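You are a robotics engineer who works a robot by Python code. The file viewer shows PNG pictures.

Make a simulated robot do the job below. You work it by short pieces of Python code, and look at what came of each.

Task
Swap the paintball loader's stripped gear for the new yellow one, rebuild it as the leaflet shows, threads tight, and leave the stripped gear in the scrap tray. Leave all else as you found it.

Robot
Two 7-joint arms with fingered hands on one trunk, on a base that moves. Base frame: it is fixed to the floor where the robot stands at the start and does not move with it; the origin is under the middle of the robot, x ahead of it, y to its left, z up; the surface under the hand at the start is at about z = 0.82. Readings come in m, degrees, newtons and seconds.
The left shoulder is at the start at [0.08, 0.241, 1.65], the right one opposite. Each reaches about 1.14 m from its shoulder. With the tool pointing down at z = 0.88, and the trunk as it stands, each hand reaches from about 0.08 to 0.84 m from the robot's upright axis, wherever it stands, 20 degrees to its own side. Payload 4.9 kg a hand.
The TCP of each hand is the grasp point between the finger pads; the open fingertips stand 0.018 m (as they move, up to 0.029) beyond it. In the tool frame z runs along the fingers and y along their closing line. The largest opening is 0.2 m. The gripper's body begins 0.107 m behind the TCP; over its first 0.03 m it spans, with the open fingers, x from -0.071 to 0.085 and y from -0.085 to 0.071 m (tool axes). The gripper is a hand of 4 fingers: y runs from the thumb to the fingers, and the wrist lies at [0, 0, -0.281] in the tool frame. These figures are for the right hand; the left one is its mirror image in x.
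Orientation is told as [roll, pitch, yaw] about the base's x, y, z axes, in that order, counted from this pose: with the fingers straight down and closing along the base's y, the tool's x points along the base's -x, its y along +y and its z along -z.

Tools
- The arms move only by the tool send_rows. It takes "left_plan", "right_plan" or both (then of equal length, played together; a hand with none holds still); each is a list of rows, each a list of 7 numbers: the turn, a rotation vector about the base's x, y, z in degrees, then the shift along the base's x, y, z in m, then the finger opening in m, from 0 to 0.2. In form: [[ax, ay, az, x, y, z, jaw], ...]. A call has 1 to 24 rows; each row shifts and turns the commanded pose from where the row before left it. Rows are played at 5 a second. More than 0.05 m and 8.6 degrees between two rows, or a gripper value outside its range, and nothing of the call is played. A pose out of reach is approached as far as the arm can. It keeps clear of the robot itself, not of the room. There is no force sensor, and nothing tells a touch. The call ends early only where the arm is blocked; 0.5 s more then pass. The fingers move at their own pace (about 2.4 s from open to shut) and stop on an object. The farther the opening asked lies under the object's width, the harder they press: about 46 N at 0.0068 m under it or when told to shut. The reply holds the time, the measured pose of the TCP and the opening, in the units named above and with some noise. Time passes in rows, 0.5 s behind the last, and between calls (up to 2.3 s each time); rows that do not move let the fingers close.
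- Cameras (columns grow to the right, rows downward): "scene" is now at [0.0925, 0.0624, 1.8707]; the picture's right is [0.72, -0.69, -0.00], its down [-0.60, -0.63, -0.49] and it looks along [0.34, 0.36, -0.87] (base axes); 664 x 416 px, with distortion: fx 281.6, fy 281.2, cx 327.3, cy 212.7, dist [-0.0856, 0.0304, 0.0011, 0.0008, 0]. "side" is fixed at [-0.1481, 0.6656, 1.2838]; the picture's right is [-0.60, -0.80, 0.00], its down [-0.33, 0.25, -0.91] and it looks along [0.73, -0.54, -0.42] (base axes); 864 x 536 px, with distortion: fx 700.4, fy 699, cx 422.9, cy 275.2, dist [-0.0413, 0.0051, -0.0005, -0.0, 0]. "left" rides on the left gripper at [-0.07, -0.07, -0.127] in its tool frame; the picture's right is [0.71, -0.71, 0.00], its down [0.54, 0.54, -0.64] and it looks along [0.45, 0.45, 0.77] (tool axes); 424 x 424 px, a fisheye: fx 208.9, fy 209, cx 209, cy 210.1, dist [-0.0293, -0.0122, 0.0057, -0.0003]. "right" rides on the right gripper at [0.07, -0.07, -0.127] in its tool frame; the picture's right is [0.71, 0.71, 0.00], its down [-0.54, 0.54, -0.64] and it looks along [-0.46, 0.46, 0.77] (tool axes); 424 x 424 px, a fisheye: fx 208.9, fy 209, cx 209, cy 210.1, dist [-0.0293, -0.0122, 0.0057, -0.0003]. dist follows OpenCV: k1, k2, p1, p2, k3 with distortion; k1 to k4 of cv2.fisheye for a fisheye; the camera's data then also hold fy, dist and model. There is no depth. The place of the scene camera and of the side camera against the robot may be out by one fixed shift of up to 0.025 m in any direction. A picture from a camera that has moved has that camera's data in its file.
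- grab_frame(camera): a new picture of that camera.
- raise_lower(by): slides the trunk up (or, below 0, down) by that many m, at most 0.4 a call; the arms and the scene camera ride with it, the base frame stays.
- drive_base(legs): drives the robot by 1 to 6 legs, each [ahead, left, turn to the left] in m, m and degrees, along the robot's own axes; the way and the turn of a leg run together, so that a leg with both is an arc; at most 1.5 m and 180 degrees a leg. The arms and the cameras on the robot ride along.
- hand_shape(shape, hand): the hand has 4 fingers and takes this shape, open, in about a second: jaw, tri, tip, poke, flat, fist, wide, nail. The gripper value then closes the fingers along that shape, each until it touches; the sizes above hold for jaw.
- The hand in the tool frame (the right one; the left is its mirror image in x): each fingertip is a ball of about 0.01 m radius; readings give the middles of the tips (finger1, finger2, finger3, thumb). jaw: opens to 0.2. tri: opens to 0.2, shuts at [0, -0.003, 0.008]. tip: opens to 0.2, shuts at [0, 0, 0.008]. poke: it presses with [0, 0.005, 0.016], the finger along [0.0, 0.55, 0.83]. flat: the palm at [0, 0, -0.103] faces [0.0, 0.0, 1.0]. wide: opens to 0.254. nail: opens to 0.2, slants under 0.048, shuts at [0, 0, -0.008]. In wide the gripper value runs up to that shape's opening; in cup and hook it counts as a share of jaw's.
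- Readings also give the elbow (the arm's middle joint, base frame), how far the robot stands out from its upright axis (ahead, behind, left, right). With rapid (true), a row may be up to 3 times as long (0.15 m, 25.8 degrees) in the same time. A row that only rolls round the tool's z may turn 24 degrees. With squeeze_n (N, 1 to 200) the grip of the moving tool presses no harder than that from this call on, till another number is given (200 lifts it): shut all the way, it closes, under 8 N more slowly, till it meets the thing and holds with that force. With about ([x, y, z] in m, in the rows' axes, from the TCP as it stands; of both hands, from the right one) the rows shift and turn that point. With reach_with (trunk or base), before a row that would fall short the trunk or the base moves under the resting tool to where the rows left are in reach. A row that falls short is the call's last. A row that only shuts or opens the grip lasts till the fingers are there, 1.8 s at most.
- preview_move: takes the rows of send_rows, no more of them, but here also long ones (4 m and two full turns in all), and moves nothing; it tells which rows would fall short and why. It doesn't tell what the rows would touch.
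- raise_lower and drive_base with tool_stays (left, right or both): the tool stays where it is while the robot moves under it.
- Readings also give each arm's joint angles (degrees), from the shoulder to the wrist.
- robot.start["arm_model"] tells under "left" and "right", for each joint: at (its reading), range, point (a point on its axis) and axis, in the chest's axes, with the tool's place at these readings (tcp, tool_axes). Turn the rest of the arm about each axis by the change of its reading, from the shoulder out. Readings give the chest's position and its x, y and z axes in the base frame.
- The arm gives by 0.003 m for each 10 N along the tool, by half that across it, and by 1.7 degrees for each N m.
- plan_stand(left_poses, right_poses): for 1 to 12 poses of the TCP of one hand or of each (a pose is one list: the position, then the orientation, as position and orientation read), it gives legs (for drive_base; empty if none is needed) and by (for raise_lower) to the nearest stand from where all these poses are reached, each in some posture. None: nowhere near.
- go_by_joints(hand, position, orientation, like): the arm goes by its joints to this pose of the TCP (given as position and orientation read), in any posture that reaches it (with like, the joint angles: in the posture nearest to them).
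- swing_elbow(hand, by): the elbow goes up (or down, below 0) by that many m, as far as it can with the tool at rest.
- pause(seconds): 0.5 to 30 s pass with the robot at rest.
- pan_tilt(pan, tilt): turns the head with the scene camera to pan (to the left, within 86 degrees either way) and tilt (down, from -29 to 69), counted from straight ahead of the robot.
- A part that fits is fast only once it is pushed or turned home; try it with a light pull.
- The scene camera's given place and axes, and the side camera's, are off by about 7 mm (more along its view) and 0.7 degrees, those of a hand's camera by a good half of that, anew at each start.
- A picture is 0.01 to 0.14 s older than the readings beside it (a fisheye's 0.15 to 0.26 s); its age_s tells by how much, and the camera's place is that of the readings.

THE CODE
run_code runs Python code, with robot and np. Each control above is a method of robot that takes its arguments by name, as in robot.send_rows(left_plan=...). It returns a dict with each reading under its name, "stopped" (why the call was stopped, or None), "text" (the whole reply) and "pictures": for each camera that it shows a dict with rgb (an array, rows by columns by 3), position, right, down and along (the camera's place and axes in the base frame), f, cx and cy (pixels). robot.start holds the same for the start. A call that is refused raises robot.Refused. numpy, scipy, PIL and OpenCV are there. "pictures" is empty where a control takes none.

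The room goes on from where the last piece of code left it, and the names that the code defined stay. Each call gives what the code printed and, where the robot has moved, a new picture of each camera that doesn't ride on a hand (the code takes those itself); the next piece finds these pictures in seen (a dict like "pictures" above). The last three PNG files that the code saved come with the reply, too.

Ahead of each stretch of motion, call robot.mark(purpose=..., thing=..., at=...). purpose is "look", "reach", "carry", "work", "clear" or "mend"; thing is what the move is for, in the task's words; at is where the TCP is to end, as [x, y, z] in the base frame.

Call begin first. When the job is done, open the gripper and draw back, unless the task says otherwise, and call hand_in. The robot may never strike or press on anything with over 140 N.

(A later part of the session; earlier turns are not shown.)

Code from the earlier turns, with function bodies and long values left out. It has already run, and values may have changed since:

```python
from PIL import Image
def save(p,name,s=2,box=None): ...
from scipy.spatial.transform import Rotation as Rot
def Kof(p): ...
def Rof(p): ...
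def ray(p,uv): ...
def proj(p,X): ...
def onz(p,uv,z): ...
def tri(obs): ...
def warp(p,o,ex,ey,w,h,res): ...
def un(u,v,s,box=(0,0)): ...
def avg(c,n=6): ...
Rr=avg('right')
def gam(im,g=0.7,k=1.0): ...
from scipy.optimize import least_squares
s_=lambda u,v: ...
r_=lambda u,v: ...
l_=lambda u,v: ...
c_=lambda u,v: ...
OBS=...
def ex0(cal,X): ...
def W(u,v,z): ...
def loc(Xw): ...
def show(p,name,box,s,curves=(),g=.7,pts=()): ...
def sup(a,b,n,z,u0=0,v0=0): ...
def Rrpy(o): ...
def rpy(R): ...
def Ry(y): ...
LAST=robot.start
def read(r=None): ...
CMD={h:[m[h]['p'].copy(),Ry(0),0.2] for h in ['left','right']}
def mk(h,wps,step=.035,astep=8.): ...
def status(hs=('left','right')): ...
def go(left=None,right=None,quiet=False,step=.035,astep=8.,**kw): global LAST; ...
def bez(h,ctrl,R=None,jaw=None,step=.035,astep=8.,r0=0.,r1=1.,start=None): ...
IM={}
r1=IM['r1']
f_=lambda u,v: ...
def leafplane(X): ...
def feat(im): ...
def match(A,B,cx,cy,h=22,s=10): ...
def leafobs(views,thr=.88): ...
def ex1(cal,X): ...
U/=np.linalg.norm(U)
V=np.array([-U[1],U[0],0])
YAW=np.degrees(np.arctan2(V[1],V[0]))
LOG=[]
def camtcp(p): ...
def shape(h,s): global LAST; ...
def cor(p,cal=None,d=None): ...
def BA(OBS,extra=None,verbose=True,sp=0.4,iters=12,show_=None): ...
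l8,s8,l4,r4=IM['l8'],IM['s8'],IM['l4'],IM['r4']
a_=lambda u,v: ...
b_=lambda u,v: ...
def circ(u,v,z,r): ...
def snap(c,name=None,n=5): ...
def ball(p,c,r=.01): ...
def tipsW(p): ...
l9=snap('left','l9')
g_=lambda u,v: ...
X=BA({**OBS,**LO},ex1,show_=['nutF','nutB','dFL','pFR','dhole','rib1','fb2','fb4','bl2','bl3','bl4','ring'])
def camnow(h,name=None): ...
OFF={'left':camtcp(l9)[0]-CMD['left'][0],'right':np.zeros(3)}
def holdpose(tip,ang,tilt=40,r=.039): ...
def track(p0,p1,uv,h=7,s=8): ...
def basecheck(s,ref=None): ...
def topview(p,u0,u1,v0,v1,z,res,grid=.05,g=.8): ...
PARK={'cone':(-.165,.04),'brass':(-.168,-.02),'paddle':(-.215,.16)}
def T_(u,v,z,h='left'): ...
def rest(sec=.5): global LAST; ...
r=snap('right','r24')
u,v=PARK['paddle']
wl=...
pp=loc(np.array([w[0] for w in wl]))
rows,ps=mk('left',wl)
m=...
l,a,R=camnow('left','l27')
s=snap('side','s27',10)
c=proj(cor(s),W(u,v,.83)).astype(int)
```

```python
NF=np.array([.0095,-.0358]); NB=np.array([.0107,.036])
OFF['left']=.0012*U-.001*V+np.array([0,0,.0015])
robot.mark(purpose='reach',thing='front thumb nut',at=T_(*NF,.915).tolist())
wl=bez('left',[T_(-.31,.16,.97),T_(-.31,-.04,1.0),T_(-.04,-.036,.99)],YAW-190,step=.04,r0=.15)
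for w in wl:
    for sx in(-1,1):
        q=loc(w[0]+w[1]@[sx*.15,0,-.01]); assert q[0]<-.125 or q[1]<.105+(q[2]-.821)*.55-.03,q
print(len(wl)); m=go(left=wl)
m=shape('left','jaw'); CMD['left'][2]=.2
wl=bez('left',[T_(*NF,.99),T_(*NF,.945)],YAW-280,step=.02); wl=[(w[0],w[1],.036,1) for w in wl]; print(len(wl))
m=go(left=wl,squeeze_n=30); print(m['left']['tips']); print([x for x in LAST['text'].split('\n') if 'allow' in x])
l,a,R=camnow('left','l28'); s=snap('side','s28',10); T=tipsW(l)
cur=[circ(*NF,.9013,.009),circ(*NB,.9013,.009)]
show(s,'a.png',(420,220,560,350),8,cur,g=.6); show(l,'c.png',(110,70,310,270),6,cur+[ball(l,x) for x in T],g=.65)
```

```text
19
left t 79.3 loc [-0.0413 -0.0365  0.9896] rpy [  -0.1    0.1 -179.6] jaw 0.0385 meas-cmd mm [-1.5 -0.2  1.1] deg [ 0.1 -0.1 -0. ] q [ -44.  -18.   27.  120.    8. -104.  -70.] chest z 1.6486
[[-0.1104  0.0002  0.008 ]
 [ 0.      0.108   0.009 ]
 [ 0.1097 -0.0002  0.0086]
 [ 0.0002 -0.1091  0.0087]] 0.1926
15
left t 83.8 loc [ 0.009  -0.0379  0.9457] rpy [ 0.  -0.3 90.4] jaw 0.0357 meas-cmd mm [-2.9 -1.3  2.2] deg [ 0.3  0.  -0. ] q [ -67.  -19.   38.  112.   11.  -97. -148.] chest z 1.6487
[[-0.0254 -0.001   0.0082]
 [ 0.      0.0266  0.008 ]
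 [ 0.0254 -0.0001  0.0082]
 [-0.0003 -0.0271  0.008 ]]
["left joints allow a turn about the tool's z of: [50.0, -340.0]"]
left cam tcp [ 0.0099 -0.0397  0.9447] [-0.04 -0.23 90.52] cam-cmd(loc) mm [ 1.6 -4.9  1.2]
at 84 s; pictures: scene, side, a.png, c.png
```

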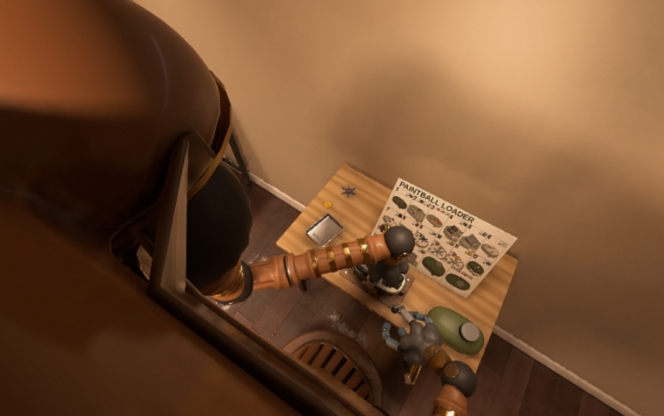

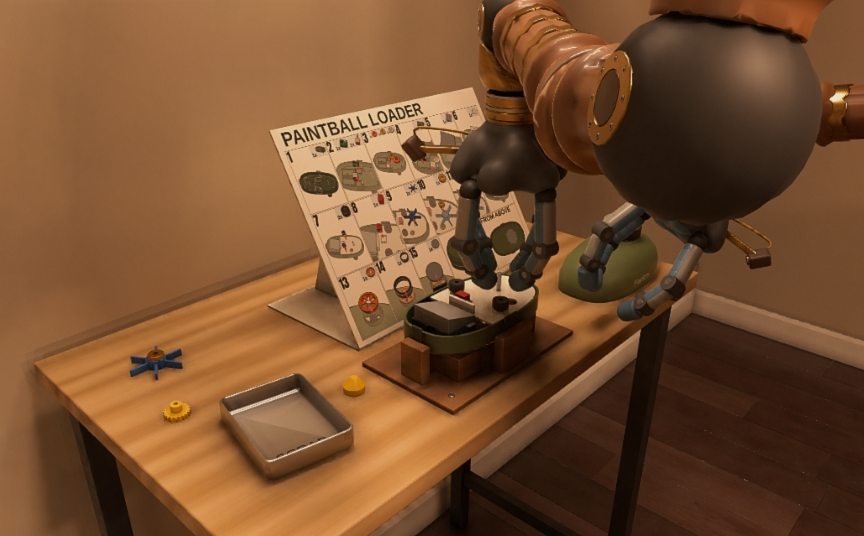

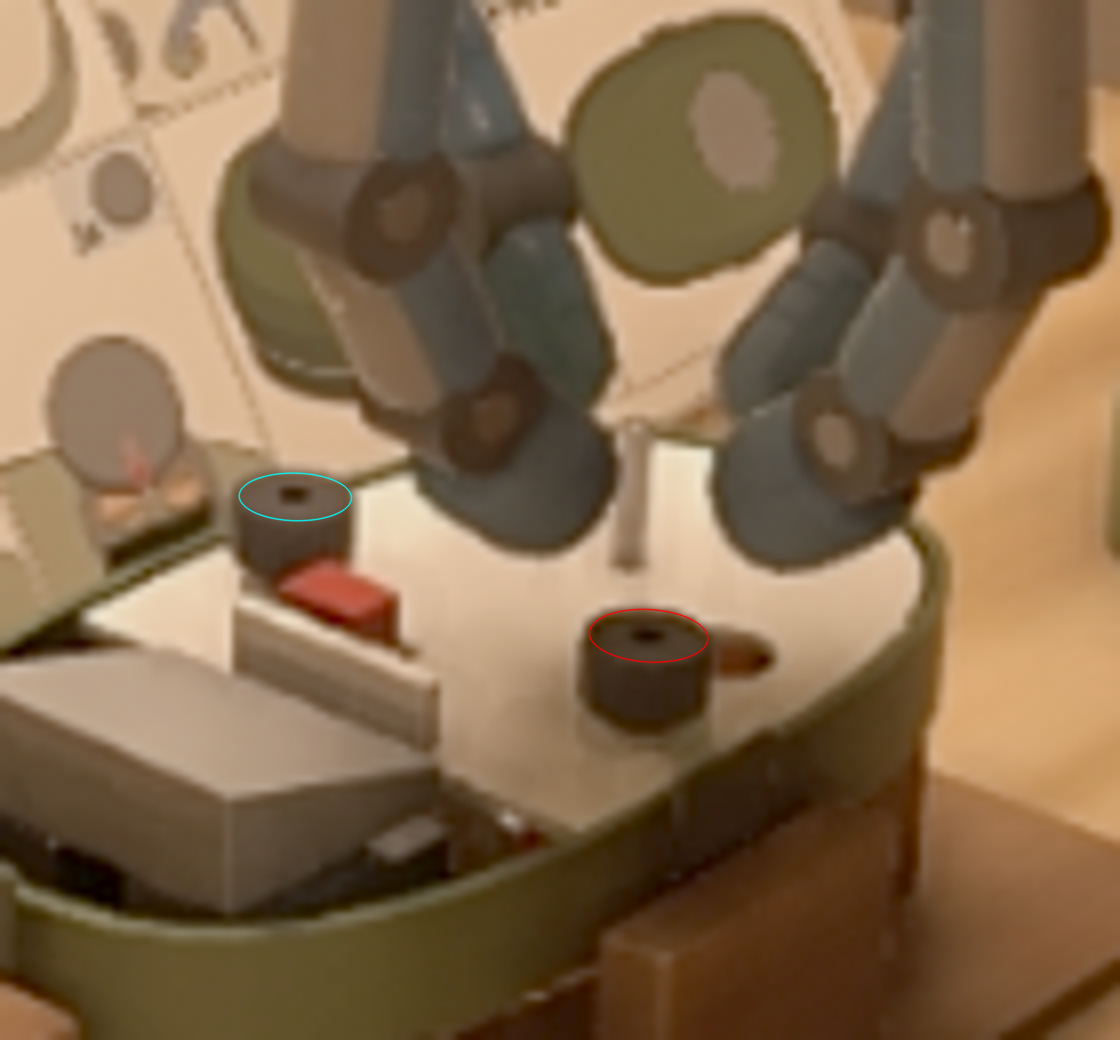

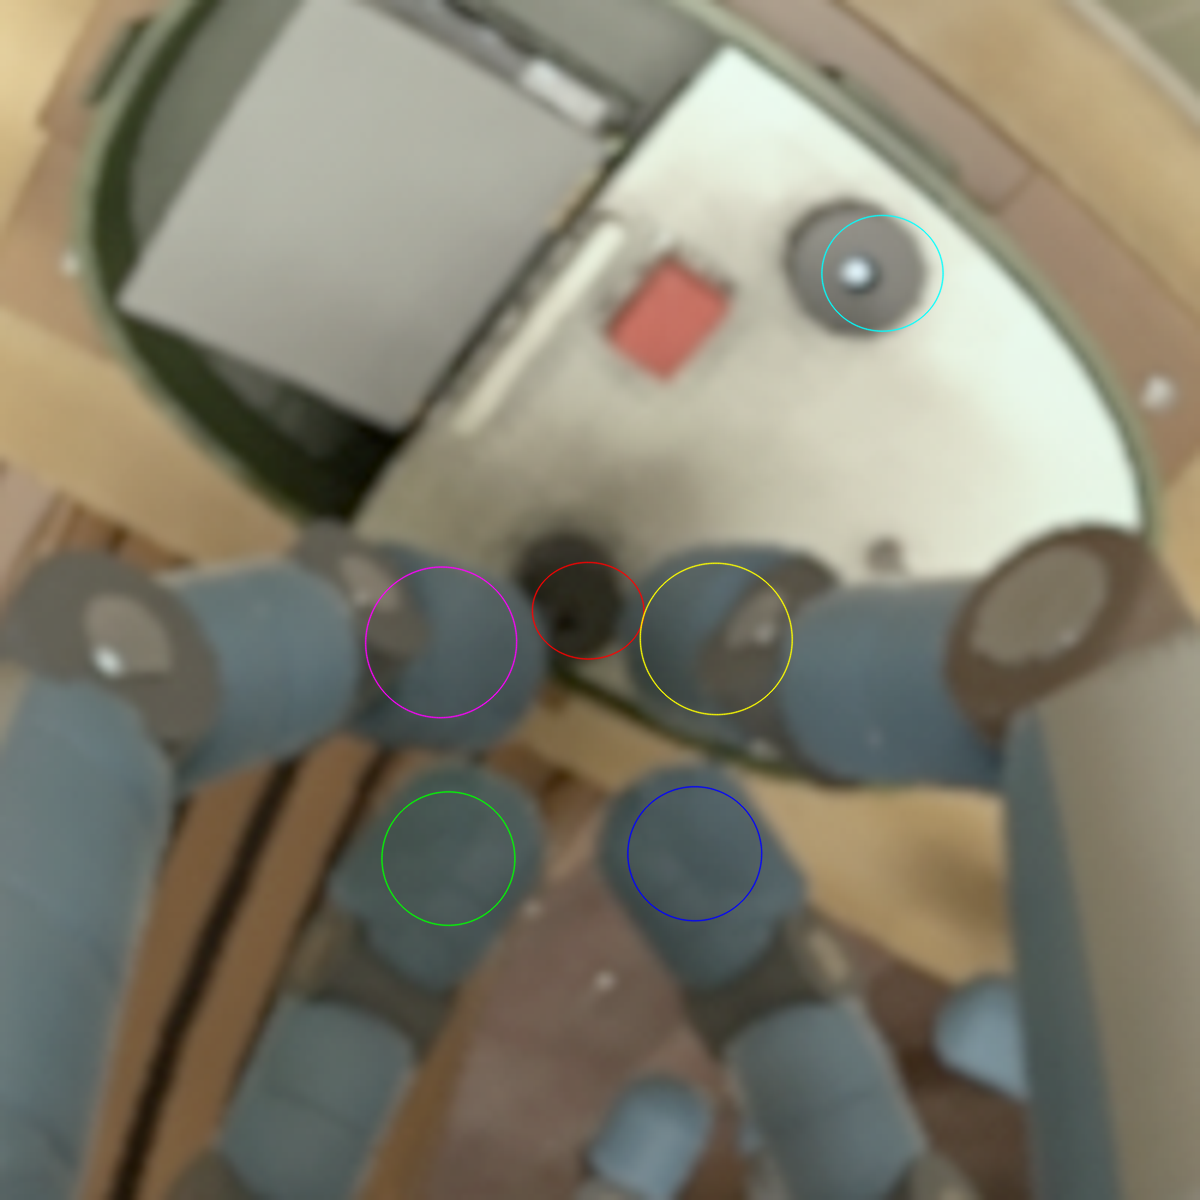

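```python
m=rest(); status(['left']); print(m['left']['tips'])
l,a,R=camnow('left','l28'); s=snap('side','s28',10); basecheck(s,IM['s9'])
show(l,'a.png',(100,40,330,230),6,g=.9); show(IM['l24'],'b.png',(110,90,310,290),6,g=.8); show(IM['l21'],'c.png',(120,110,300,290),7,g=.8)
```

```text
left t 84.3 loc [ 0.0095 -0.0376  0.946 ] rpy [ 0.1 -0.2 90.5] jaw 0.0359 meas-cmd mm [-2.5 -1.7  2.5] deg [0.2 0.1 0.1] q [ -67.  -19.   38.  112.   11.  -97. -148.] chest z 1.6487
[[-0.0281 -0.0002  0.0081]
 [-0.0005  0.0284  0.0081]
 [ 0.0271  0.0002  0.0082]
 [ 0.0005 -0.0279  0.008 ]]
left cam tcp [ 0.0121 -0.0378  0.9465] [ 0.16 -0.04 90.6 ] cam-cmd(loc) mm [ 3.8 -3.   3. ]
base px shift: cover corner ([0.27000001072883606, -0.029999999329447746], 0.98) left cover corner ([-0.07999999821186066, -0.05000000074505806], 1.0) tab ([-0.07999999821186066, -0.009999999776482582], 0.96)
at 84 s; pictures: scene, side, a.png, b.png, c.png
```

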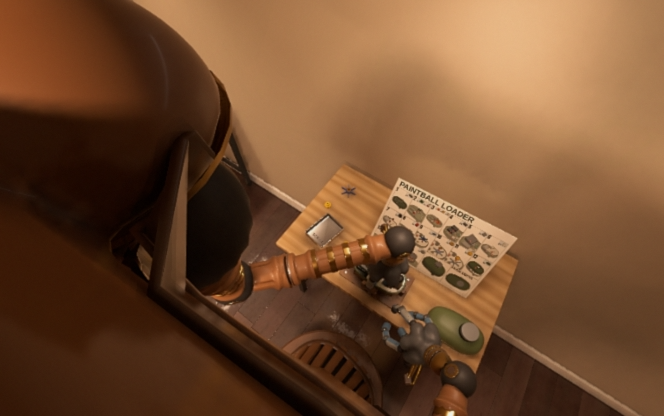

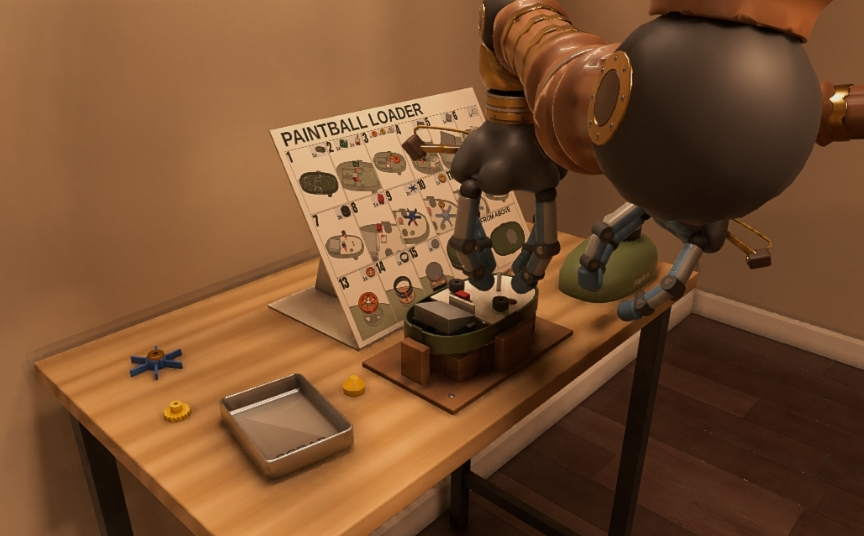

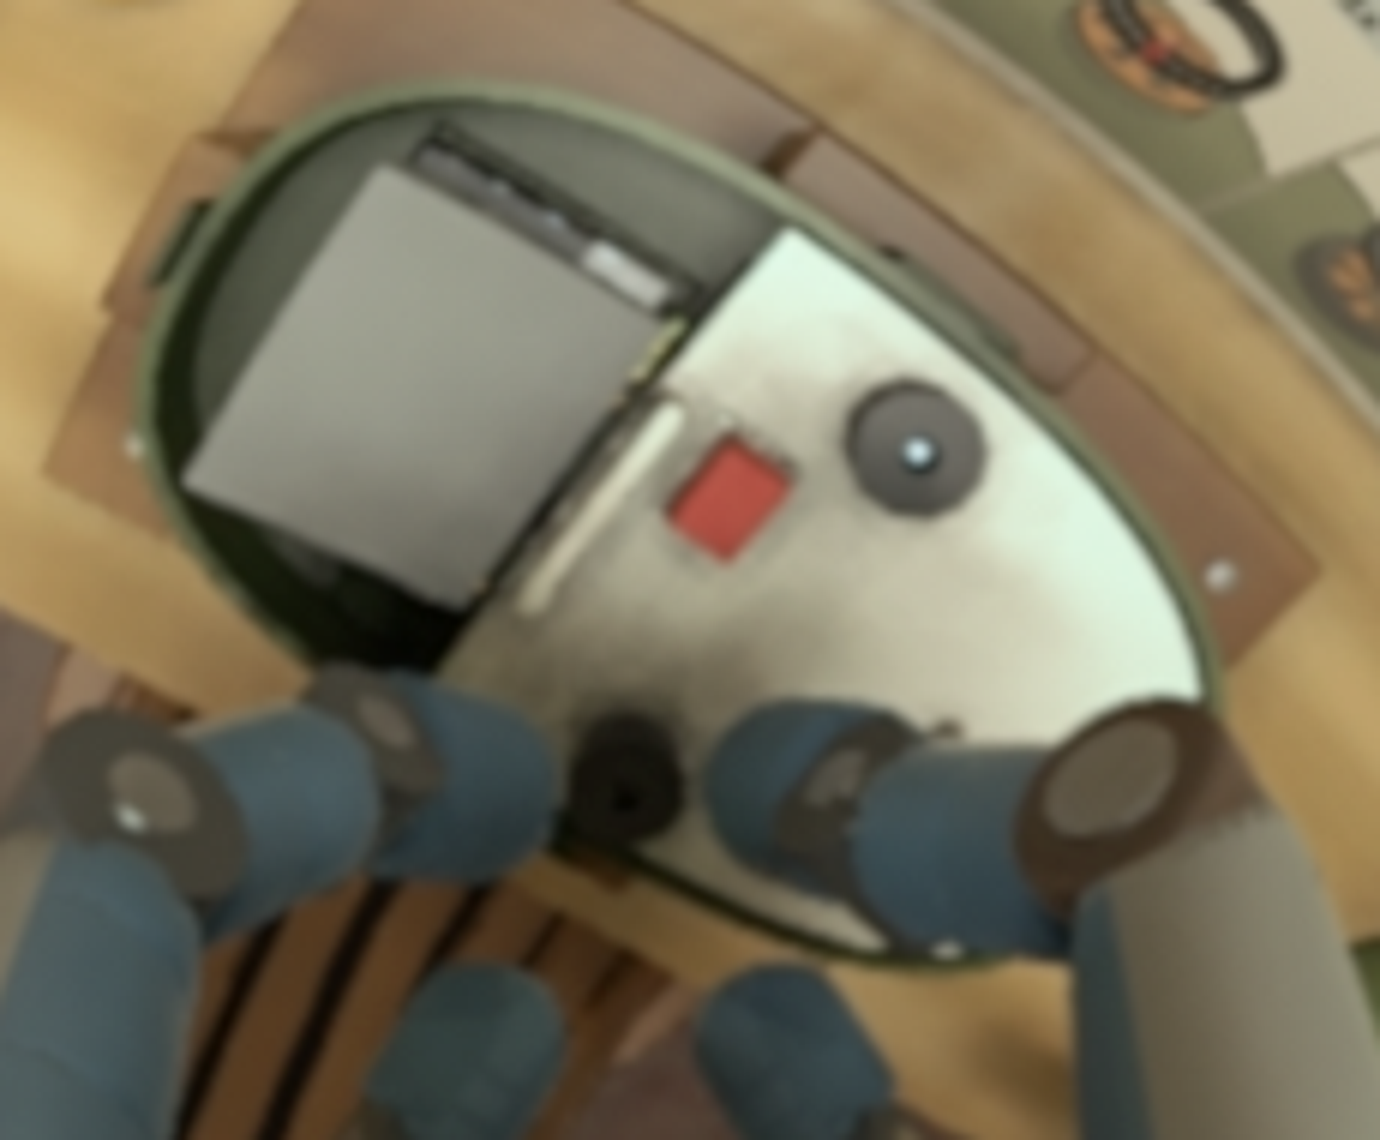

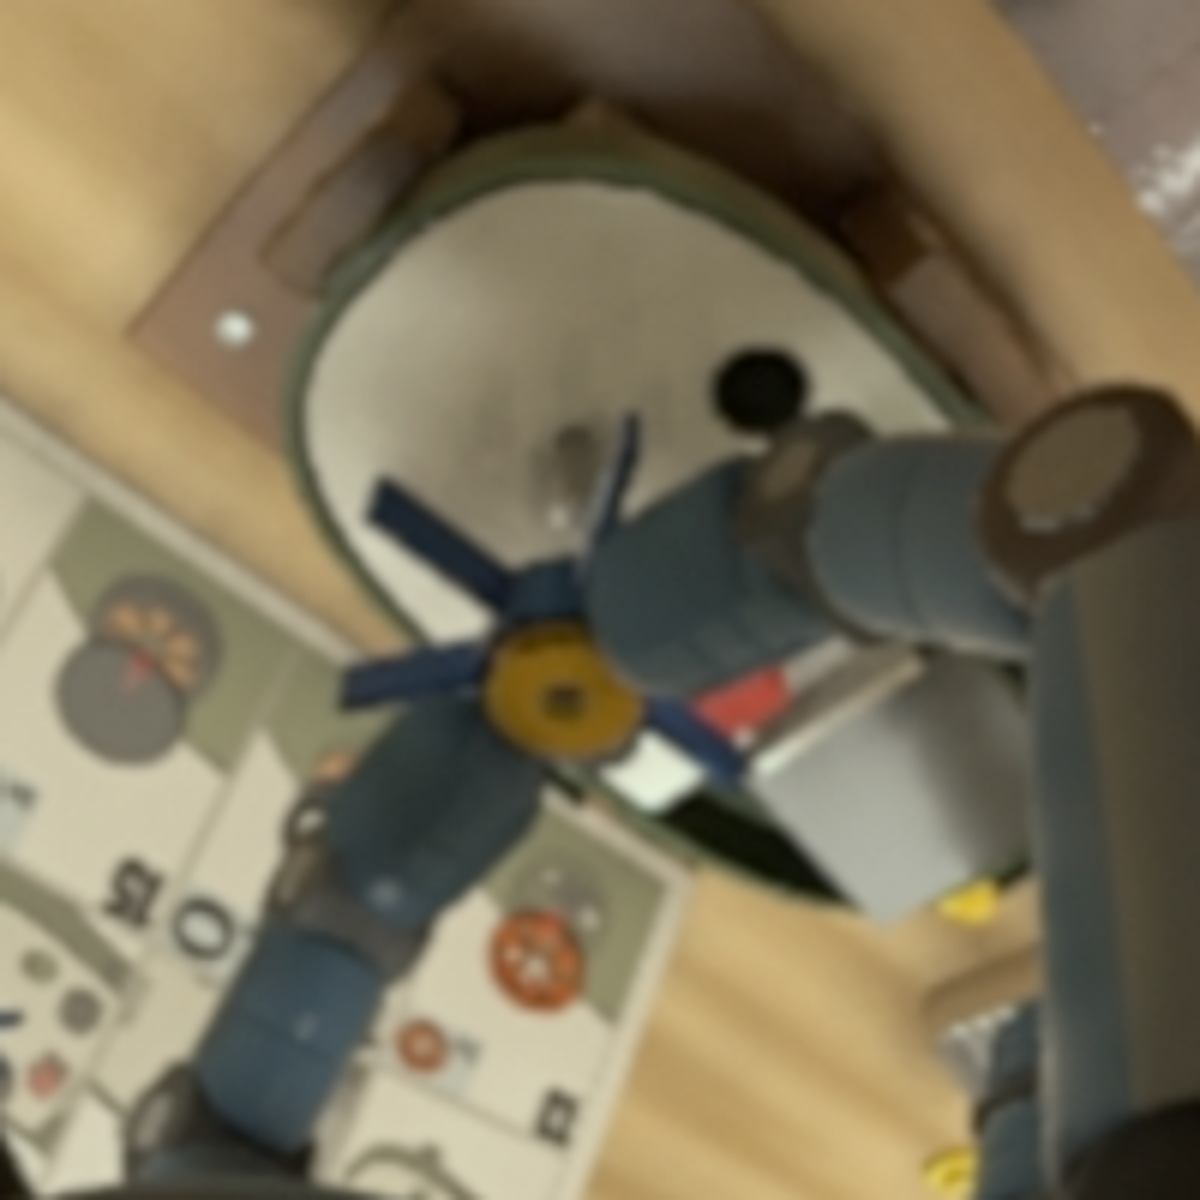

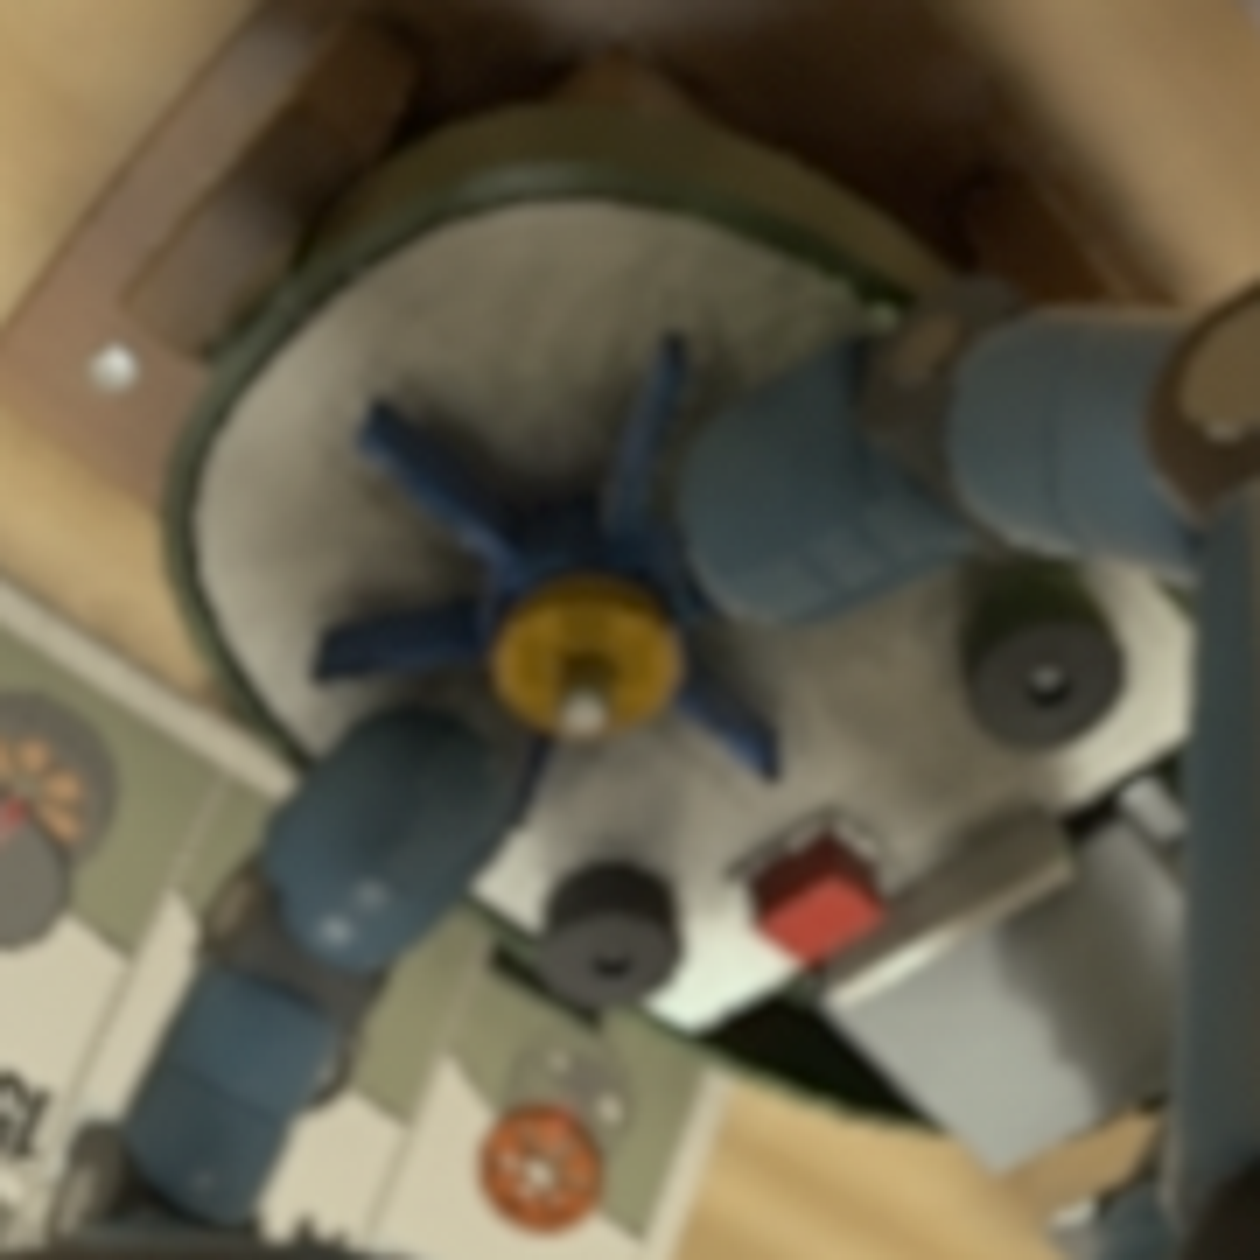

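```python
def fuse(p):
    # nominal camera pose: mean of the given one and the one from the arm's readings
    if 'rd' not in p or p.get('fused'): return p
    a,R=camtcp(p); rd=p['rd']; dR=Rot.from_rotvec(.5*Rot.from_matrix(rd['R']@R.T).as_rotvec()).as_matrix()
    p['raw']=(a,R); p['position']=.5*(a+rd['p'])+dR@(p['position']-a); p['right'],p['down'],p['along']=(dR@Rof(p)).T; p['fused']=True; p.pop('d',None)
    return p
for p in LOG: fuse(p)
_snap=snap
def snap(c,name=None,n=5): return fuse(_snap(c,name,n))
D=np.array([loc(p['raw'][0])-loc(p['rd']['p']) for p in LOG if p['cam']=='left']); print('cam-reading',(D.mean(0)*1e3).round(2),(D.std(0)*1e3).round(2))
def addobs(p,box,s,**kw):
    for n,uv in kw.items(): OBS.setdefault(n,[]).append((p,un(*uv,s,box)))
addobs(IM['l28'],(100,40),6,nutB=(916,450),nutF=(627,797),bc1=(182,483),bc2=(383,166),bc3=(463,612),dBL=(790,228),rib1=(530,607),rib2=(677,408),red=(729,502),sBR=(1220,576),pBR=(1322,572),pFL=(42,470),sFL=(135,446),lb1=(198,135),lb2=(103,303))
addobs(IM['l24'],(110,90),6,sBR=(235,327),pBR=(128,333),dhole=(761,388),dBL=(655,812),bc2=(888,923),fBL=(697,872),rib1=(918,660),rib2=(757,770),fb2=(930,228),fb4=(885,285))
addobs(IM['l21'],(120,110),7,sBR=(114,367),nutF=(1047,688),nutB=(609,957),red=(818,917),dBL=(692,1033),bc2=(1003,1175),rib1=(1068,865),rib2=(835,997),bl3=(370,432),bl1=(770,768))
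LP=leafplane(X); LO=leafobs([IM['s4'],s8,Rr,r1,l8,IM['r7'],l9,IM['l24'],IM['l21'],IM['l28'],IM['l17'],IM['r14'],IM['r24']]); print(len(LO),{k:sum(any(p is IM[k] for p,_ in v) for v in LO.values()) for k in ['l9','l24','l21','l28','l17','r14','r24']})
X=BA({**OBS,**LO},ex1,show_=['pBL','pFL','pFR','pBR','nutF','nutB','dFL','dBL','dhole','rib1','rib2','red','fb2','fb4','bl1','bl2','bl3','bl4','ring','sBR','tFL','fBL','gear','bc1','bc2','bc3'])
a,R=camtcp(IM['l28']); print(loc(a+IM['l28']['d'][:3]),loc(CMD['left'][0]))
```

```text
cam-reading [ 0.62  0.42 -1.01] [1.18 0.88 0.82]
67 {'l9': 7, 'l24': 19, 'l21': 11, 'l28': 17, 'l17': 9, 'r14': 12, 'r24': 15}
left [ 0.003   0.0012 -0.0073 -0.0049  0.0038 -0.0026] sd [0.0005 0.0008 0.0009 0.0014 0.0018 0.0016]
right [-0.0016  0.0029  0.0007 -0.0038 -0.0003  0.0052] sd [0.0008 0.0009 0.001  0.002  0.002  0.0018]
side [-0.0126 -0.0025 -0.0016 -0.0011 -0.0025 -0.0022] sd [0.0017 0.0018 0.0022 0.0017 0.0019 0.0016]
scene [0.0062 0.0039 0.0065 0.0029 0.0012 0.0042] sd [0.0061 0.006  0.0047 0.0053 0.0056 0.0041]
['right'] [0.1 0.  0. ] [ 0.01 -0.02 -0.01]
['left'] [ 0.3 -0.2  0.6] [-0.    0.    0.04]
['l8'] [-0.7  0.1 -0.1] [-0.02  0.02 -0.03]
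['l4'] [-0.6 -0.1  0.1] [ 0.    0.02 -0.07]
['r1'] [-0.1  0.3 -0.9] [0.02 0.08 0.  ]
['l28'] [-0.  -0.3 -0.2] [-0.02 -0.01 -0.04]
['r4'] [-0.6 -0.  -0.1] [-0.    0.02 -0.  ]
['r8'] [0.4 0.1 0.4] [ 0.02 -0.02  0.02]
['l9'] [-0.5 -0.2 -0.3] [-0.02 -0.01  0.09]
['l24'] [ 0.2 -0.2 -0.1] [-0.02 -0.02 -0.05]
['l21'] [0.4 0.7 0.1] [0.08 0.01 0.  ]
['l17'] [0.8 0.4 0.1] [ 0.02 -0.04  0.04]
['r24'] [ 0.2 -0.2  0.3] [ 0.01 -0.02 -0.03]
['r14'] [ 0.1 -0.5  0.2] [ 0.01 -0.01 -0.05]
pBL [-0.1231  0.0729  0.8251] [0.3, 0.1, 0.3, 0.2, 0.9, 2.1]
pFL [-0.1236 -0.0756  0.8246] [0.3, 0.8, 0.8, 0.9, 0.7, 0.5, 0.6]
pFR [ 0.125  -0.0736  0.8249] [0.3, 0.5, 0.7, 0.4, 0.1, 0.0, 0.8, 0.1, 0.9]
pBR [0.1244 0.0735 0.825 ] [0.5, 1.4, 0.5, 0.0]
sBR [0.1055 0.0547 0.8259] [0.0, 0.3, 0.2, 0.0, 0.2]
fBL [-0.1027  0.1027  0.8217] [0.2, 1.1, 0.8, 0.8, 0.6, 0.3]
gear [-0.3331  0.1485  0.8277] [0.1, 0.9, 0.4, 0.8]
tFL [-0.4001 -0.1154  0.8219] [0.3, 2.1, 0.2, 0.3]
fb2 [ 0.0309 -0.07    0.8725] [0.2, 0.0, 0.2, 0.1, 2.7]
fb4 [ 0.0308 -0.0585  0.8736] [0.6, 0.3, 0.1, 0.2]
nutF [ 0.0086 -0.0365  0.9029] [0.3, 0.4, 0.4, 0.4, 0.2]
nutB [0.0102 0.0357 0.9019] [0.8, 0.4, 1.0, 1.3, 0.2]
ring [ 0.0506 -0.0016  0.9136] [0.1, 0.1]
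dBL [-0.0245  0.0512  0.8882] [1.5, 0.7, 0.7, 0.2, 0.2]
dFL [-0.0261 -0.0512  0.8877] [0.1, 0.4, 0.8]
dhole [ 0.0358 -0.0308  0.887 ] [0.4, 1.9, 0.3, 0.2]
bc1 [-0.0776 -0.0272  0.9047] [0.7, 0.2, 0.1]
bc2 [-0.0764  0.0283  0.9046] [0.3, 0.1, 0.6, 0.7, 1.2]
bc3 [-0.0295 -0.0277  0.8933] [0.1, 0.6, 0.5]
rib1 [-0.0222 -0.0194  0.8999] [0.4, 0.3, 0.1, 1.0, 0.0, 0.9]
rib2 [-0.0213  0.0202  0.9006] [1.1, 1.1, 0.8, 0.3, 0.3]
red [-0.0067  0.0118  0.899 ] [0.6, 0.5, 0.2, 0.2]
bl1 [ 0.0172 -0.0005  0.896 ] [0.3, 0.2, 0.1]
bl2 [ 0.0669 -0.0306  0.8966] [0.1, 0.6, 0.3]
bl3 [ 0.0848 -0.0011  0.8964] [0.3, 0.2, 0.2, 1.8]
bl4 [0.0345 0.029  0.8959] [0.2, 0.1, 0.2]
[ 0.0111 -0.0377  0.9461] [ 0.0083 -0.0348  0.9435]
at 84 s; pictures: none, as the robot has not moved
```

```python
NF=np.array([.0087,-.0363]); NB=np.array([.0100,.0357]); SHAFT=np.array([.0508,-.001]); ZT=.8218
def vec(u,v,z): return u*U+v*V+np.array([0,0,z])
def est(h,name=None):
    p=snap(h,name,n=4); a,R=camtcp(p); print(h,'est tcp',loc(a),'est-cmd(loc) mm',((loc(a)-loc(CMD[h][0]))*1e3).round(1)); return p,a,R
OFF['left']=vec(.0024,-.0022,.002)
m=go(left=[(T_(*NF,.928),None,None,2),(T_(*NF,.9158),None,None,2)]); print(m['left']['tips'])
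l,a,R=est('left','l29'); s=snap('side','s29',8); T=tipsW(l)
cur=[circ(*NF,.9025,.0095),circ(*NB,.9025,.0095)]
show(s,'a.png',(440,240,560,350),9,cur,g=.55); show(l,'c.png',(130,100,290,260),7,cur+[ball(l,x) for x in T],g=.6)
```

```text
left t 85.3 loc [ 0.0091 -0.0348  0.9162] rpy [ 0.2 -0.1 90.6] jaw 0.0359 meas-cmd mm [-0.2 -2.9  2.4] deg [0.1 0.2 0.2] q [ -67.  -18.   38.  108.   11.  -93. -148.] chest z 1.6487
[[-0.0281 -0.0002  0.0081]
 [-0.0005  0.0284  0.0081]
 [ 0.0271  0.0002  0.0082]
 [ 0.0005 -0.0279  0.008 ]]
left est tcp [ 0.0095 -0.0358  0.9158] est-cmd(loc) mm [ 3.2 -1.7  2. ]
at 85 s; pictures: scene, side, a.png, c.png
```

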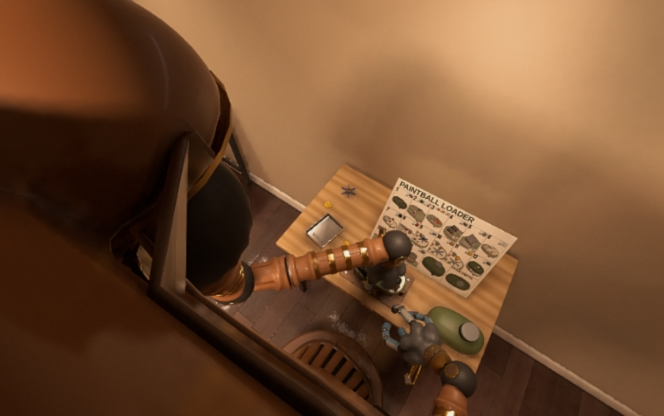

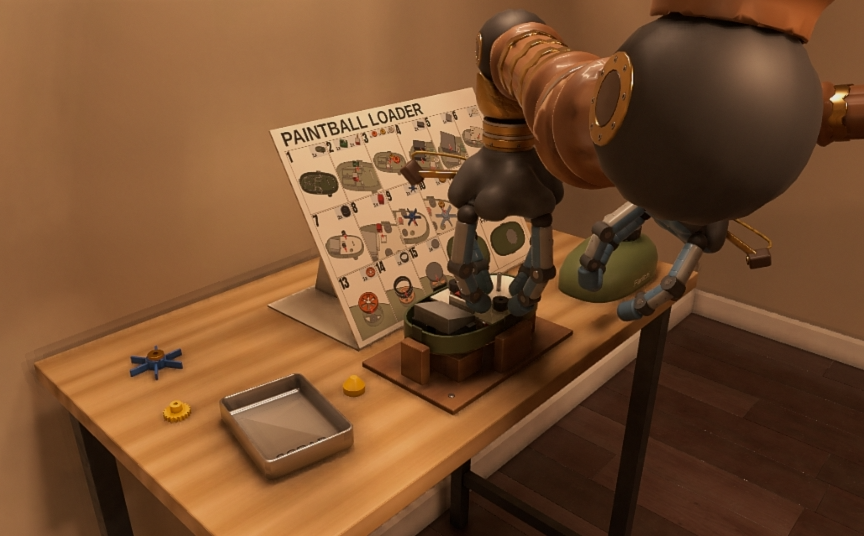

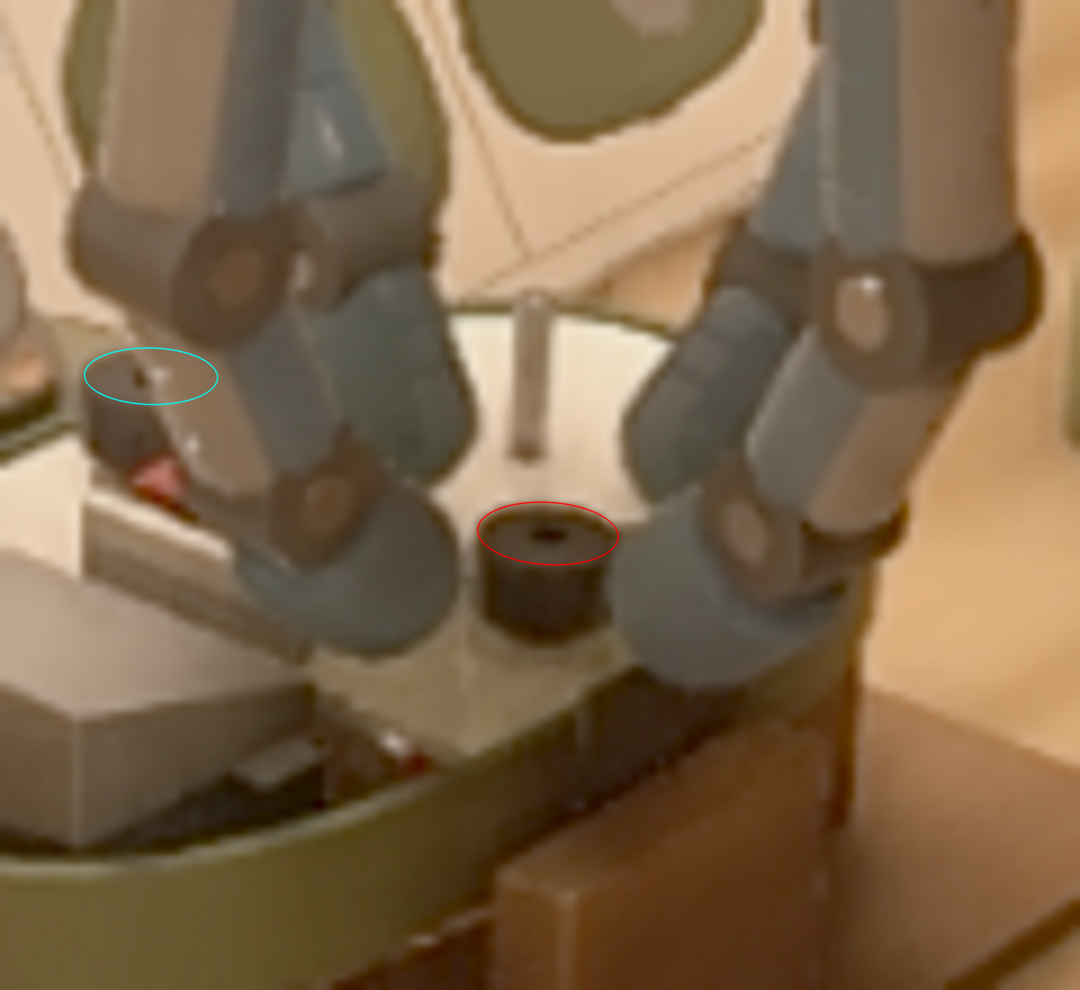

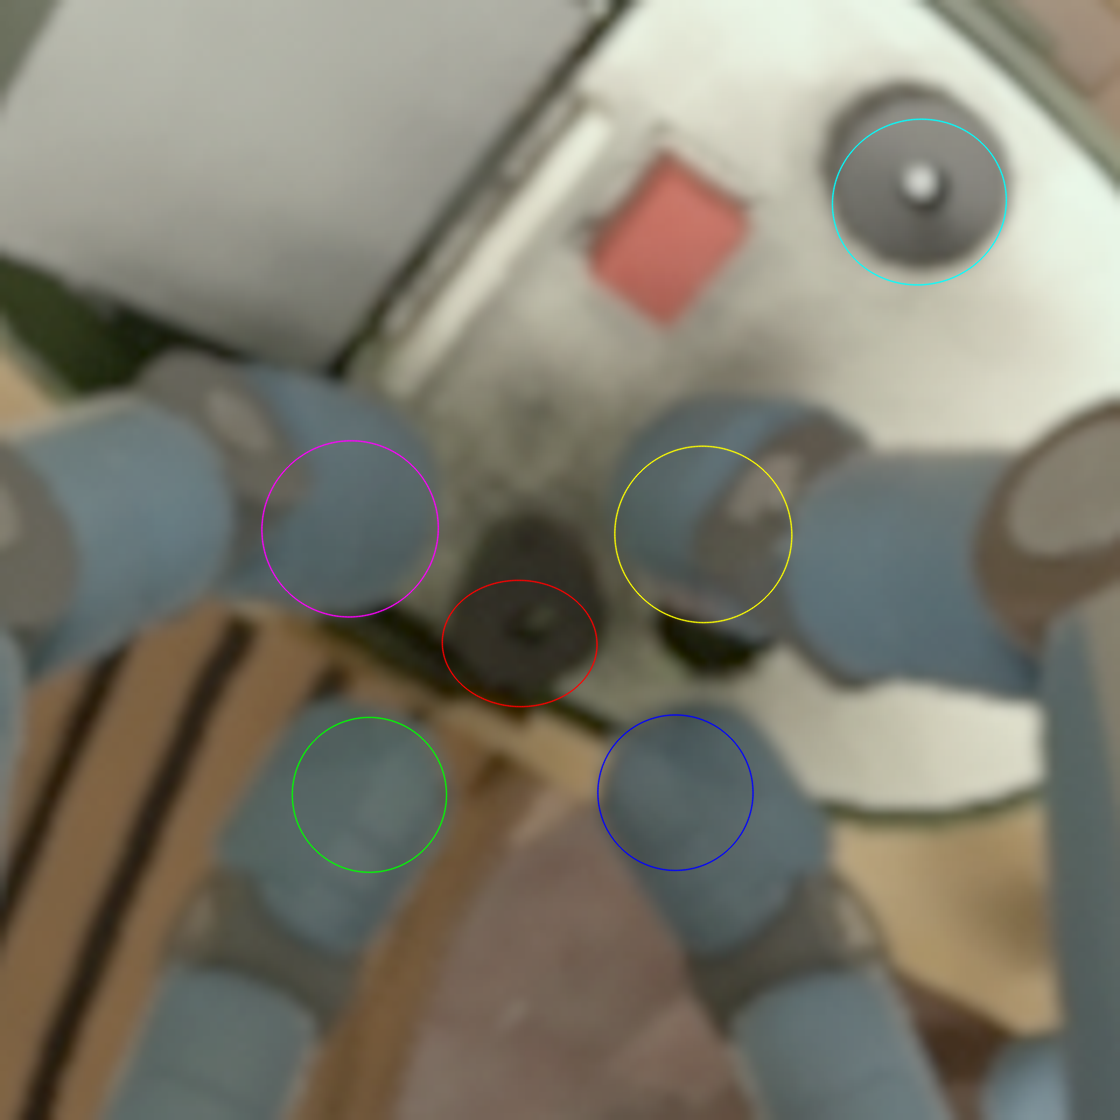

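```python
def tool2px(p,x):
    a,R=camtcp(p); q=dict(p); q['d']=np.zeros(6); return proj(cor(q),a+R@np.array(x))
l=IM['l29']
for z in [-.0065,0,.006,.0133]: print(z,tool2px(l,[0,0,z]))
print('cone ring l11',un(339,400,4.5,(130,110)),'washer l24',un(565,700,6,(110,90)),'nutF now',un(530,622,7,(130,100)))
def pnp(p,pts,verbose=True,sp=.4):
    f=lambda d:np.r_[np.concatenate([(proj(cor(p,None,d),Xw)-uv)/sp for Xw,uv in pts]),d[:3]/.001,d[3:]/.0017]
    s=least_squares(f,np.zeros(6),x_scale=.001,loss='soft_l1'); p['d']=s.x; a,R=truetcp(p)
    if verbose: print('d',(s.x[:3]*1e3).round(1),np.degrees(s.x[3:]).round(2),'res',np.linalg.norm(s.fun[:-6].reshape(-1,2)*sp,axis=1).round(1),'tcp',loc(a))
    return a,R
def truetcp(p):
    a,R=camtcp(p); d=p.get('d',np.zeros(6)); dR=Rot.from_rotvec(d[3:]).as_matrix(); return p['position']+d[:3]+dR@(a-p['position']),dR@R
pnp(l,[(X[n],un(*uv,7,(130,100))) for n,uv in dict(nutB=(921,185),nutF=(530,622),red=(668,240),rib2=(598,118),rib1=(400,385)).items()])
s=IM['s29']; T=tipsW(l)
show(s,'a.png',(440,240,560,350),9,[ball(s,x) for x in T],g=.55)
a=truetcp(IM['l28'])[0]; print(loc(a))
Image.fromarray(np.hstack([show(q,None,(130,100,290,260),4.5,g=.6) for q in (IM['l28'],IM['l29'])])).save('b.png')
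```

```text
-0.0065 [204.3895 206.4109]
0 [204.5174 201.3209]
0.006 [204.6304 196.8899]
0.0133 [204.7615 191.8207]
cone ring l11 (204.94444444444446, 198.5) washer l24 (203.75, 206.25) nutF now (205.28571428571428, 188.42857142857144)
d [-1.4  0.2  4.1] [-0.    0.03 -0.04] res [0.5 0.2 0.9 0.8 1. ] tcp [ 0.009  -0.0373  0.9199]
[ 0.011  -0.0378  0.9461]
at 85 s; pictures: a.png, b.png
```

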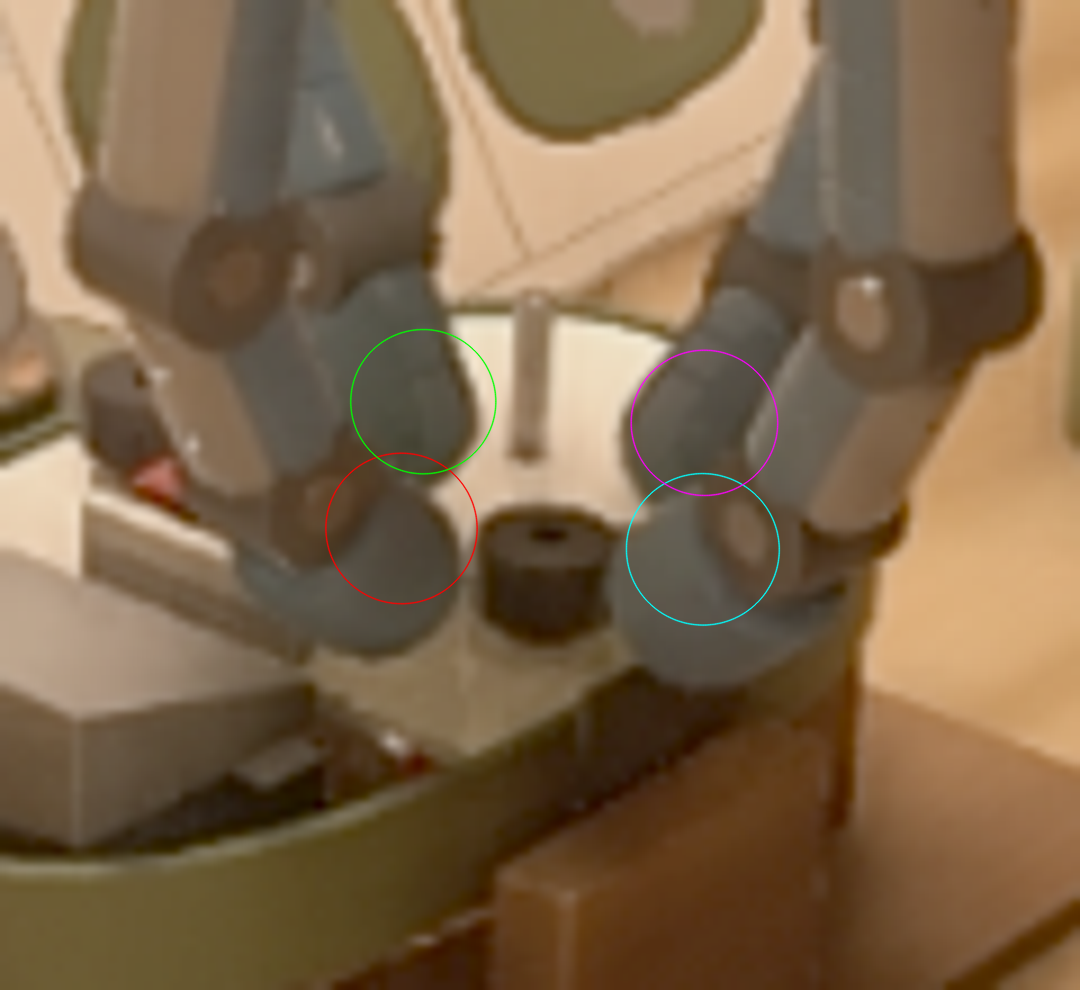

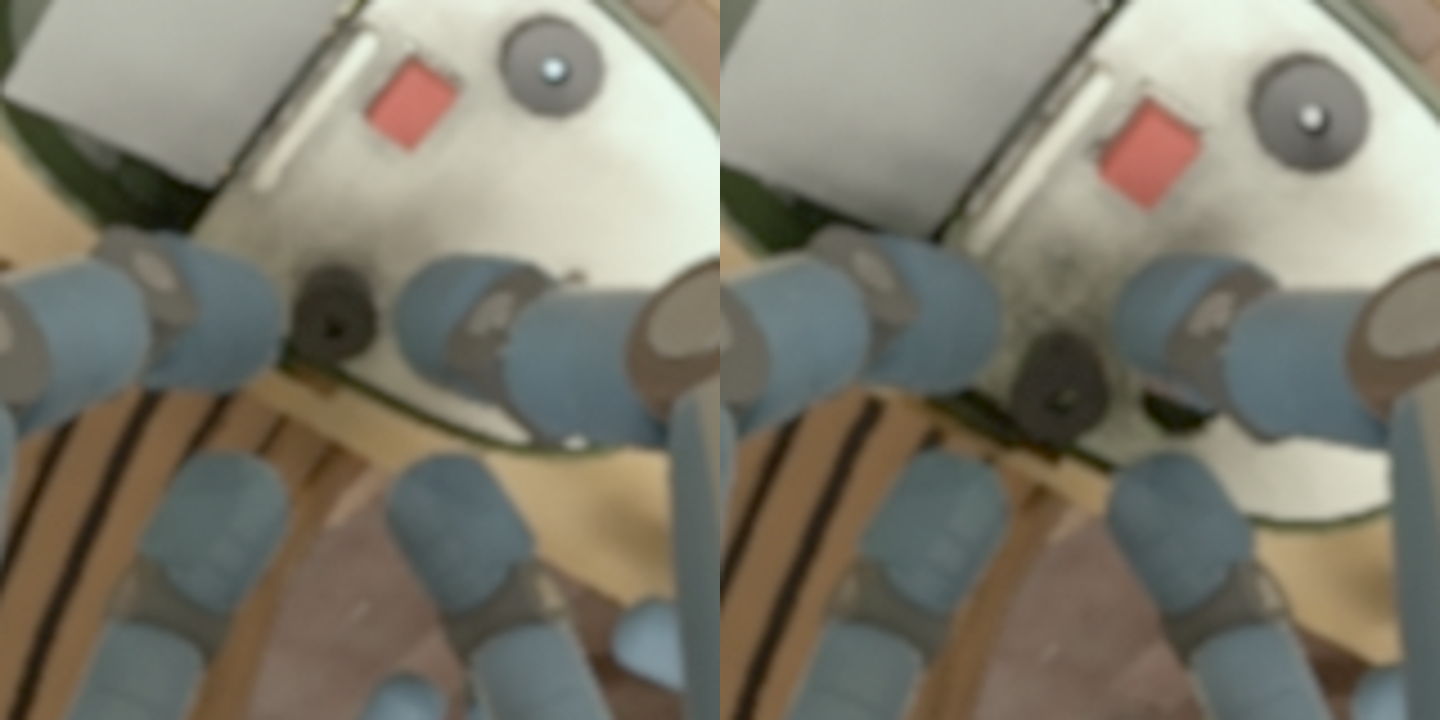

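```python
l=snap('left','l29b'); print('shift since',track(IM['l29'],l,(261,126)))
m=go(left=[(CMD['left'][0]+vec(0,-.0005,0),None,.030,1),(None,None,.004,1)],squeeze_n=30); print(m['left']['tips'])
l,a,R=est('left','l30'); s=snap('side','s30',8); T=tipsW(l); basecheck(s,IM['s28'])
cur=[circ(*NF,.9025,.0095),circ(*NB,.9025,.0095)]
show(s,'a.png',(440,240,560,350),9,cur,g=.55); show(l,'c.png',(130,100,290,260),7,cur,g=.6)
```

```text
shift since ([0.0, 0.0], 1.0)
left t 87.4 loc [ 0.0087 -0.0365  0.9193] rpy [ 0.2 -0.1 90.6] jaw 0.0080 meas-cmd mm [-1.5 -2.7  5.5] deg [0.1 0.2 0.2] q [ -67.  -18.   38.  109.   11.  -94. -148.] chest z 1.6495
[[-0.0118 -0.0001  0.0082]
 [-0.0003  0.0102  0.0049]
 [ 0.0125 -0.0002  0.0069]
 [-0.0003 -0.0101  0.0068]]
left est tcp [ 0.0091 -0.0372  0.9193] est-cmd(loc) mm [ 2.8 -2.6  5.5]
base px shift: cover corner ([0.05000000074505806, 0.009999999776482582], 1.0) left cover corner ([0.009999999776482582, 0.019999999552965164], 1.0) tab ([-0.05999999865889549, -0.009999999776482582], 0.99)
at 87 s; pictures: scene, side, a.png, c.png
```

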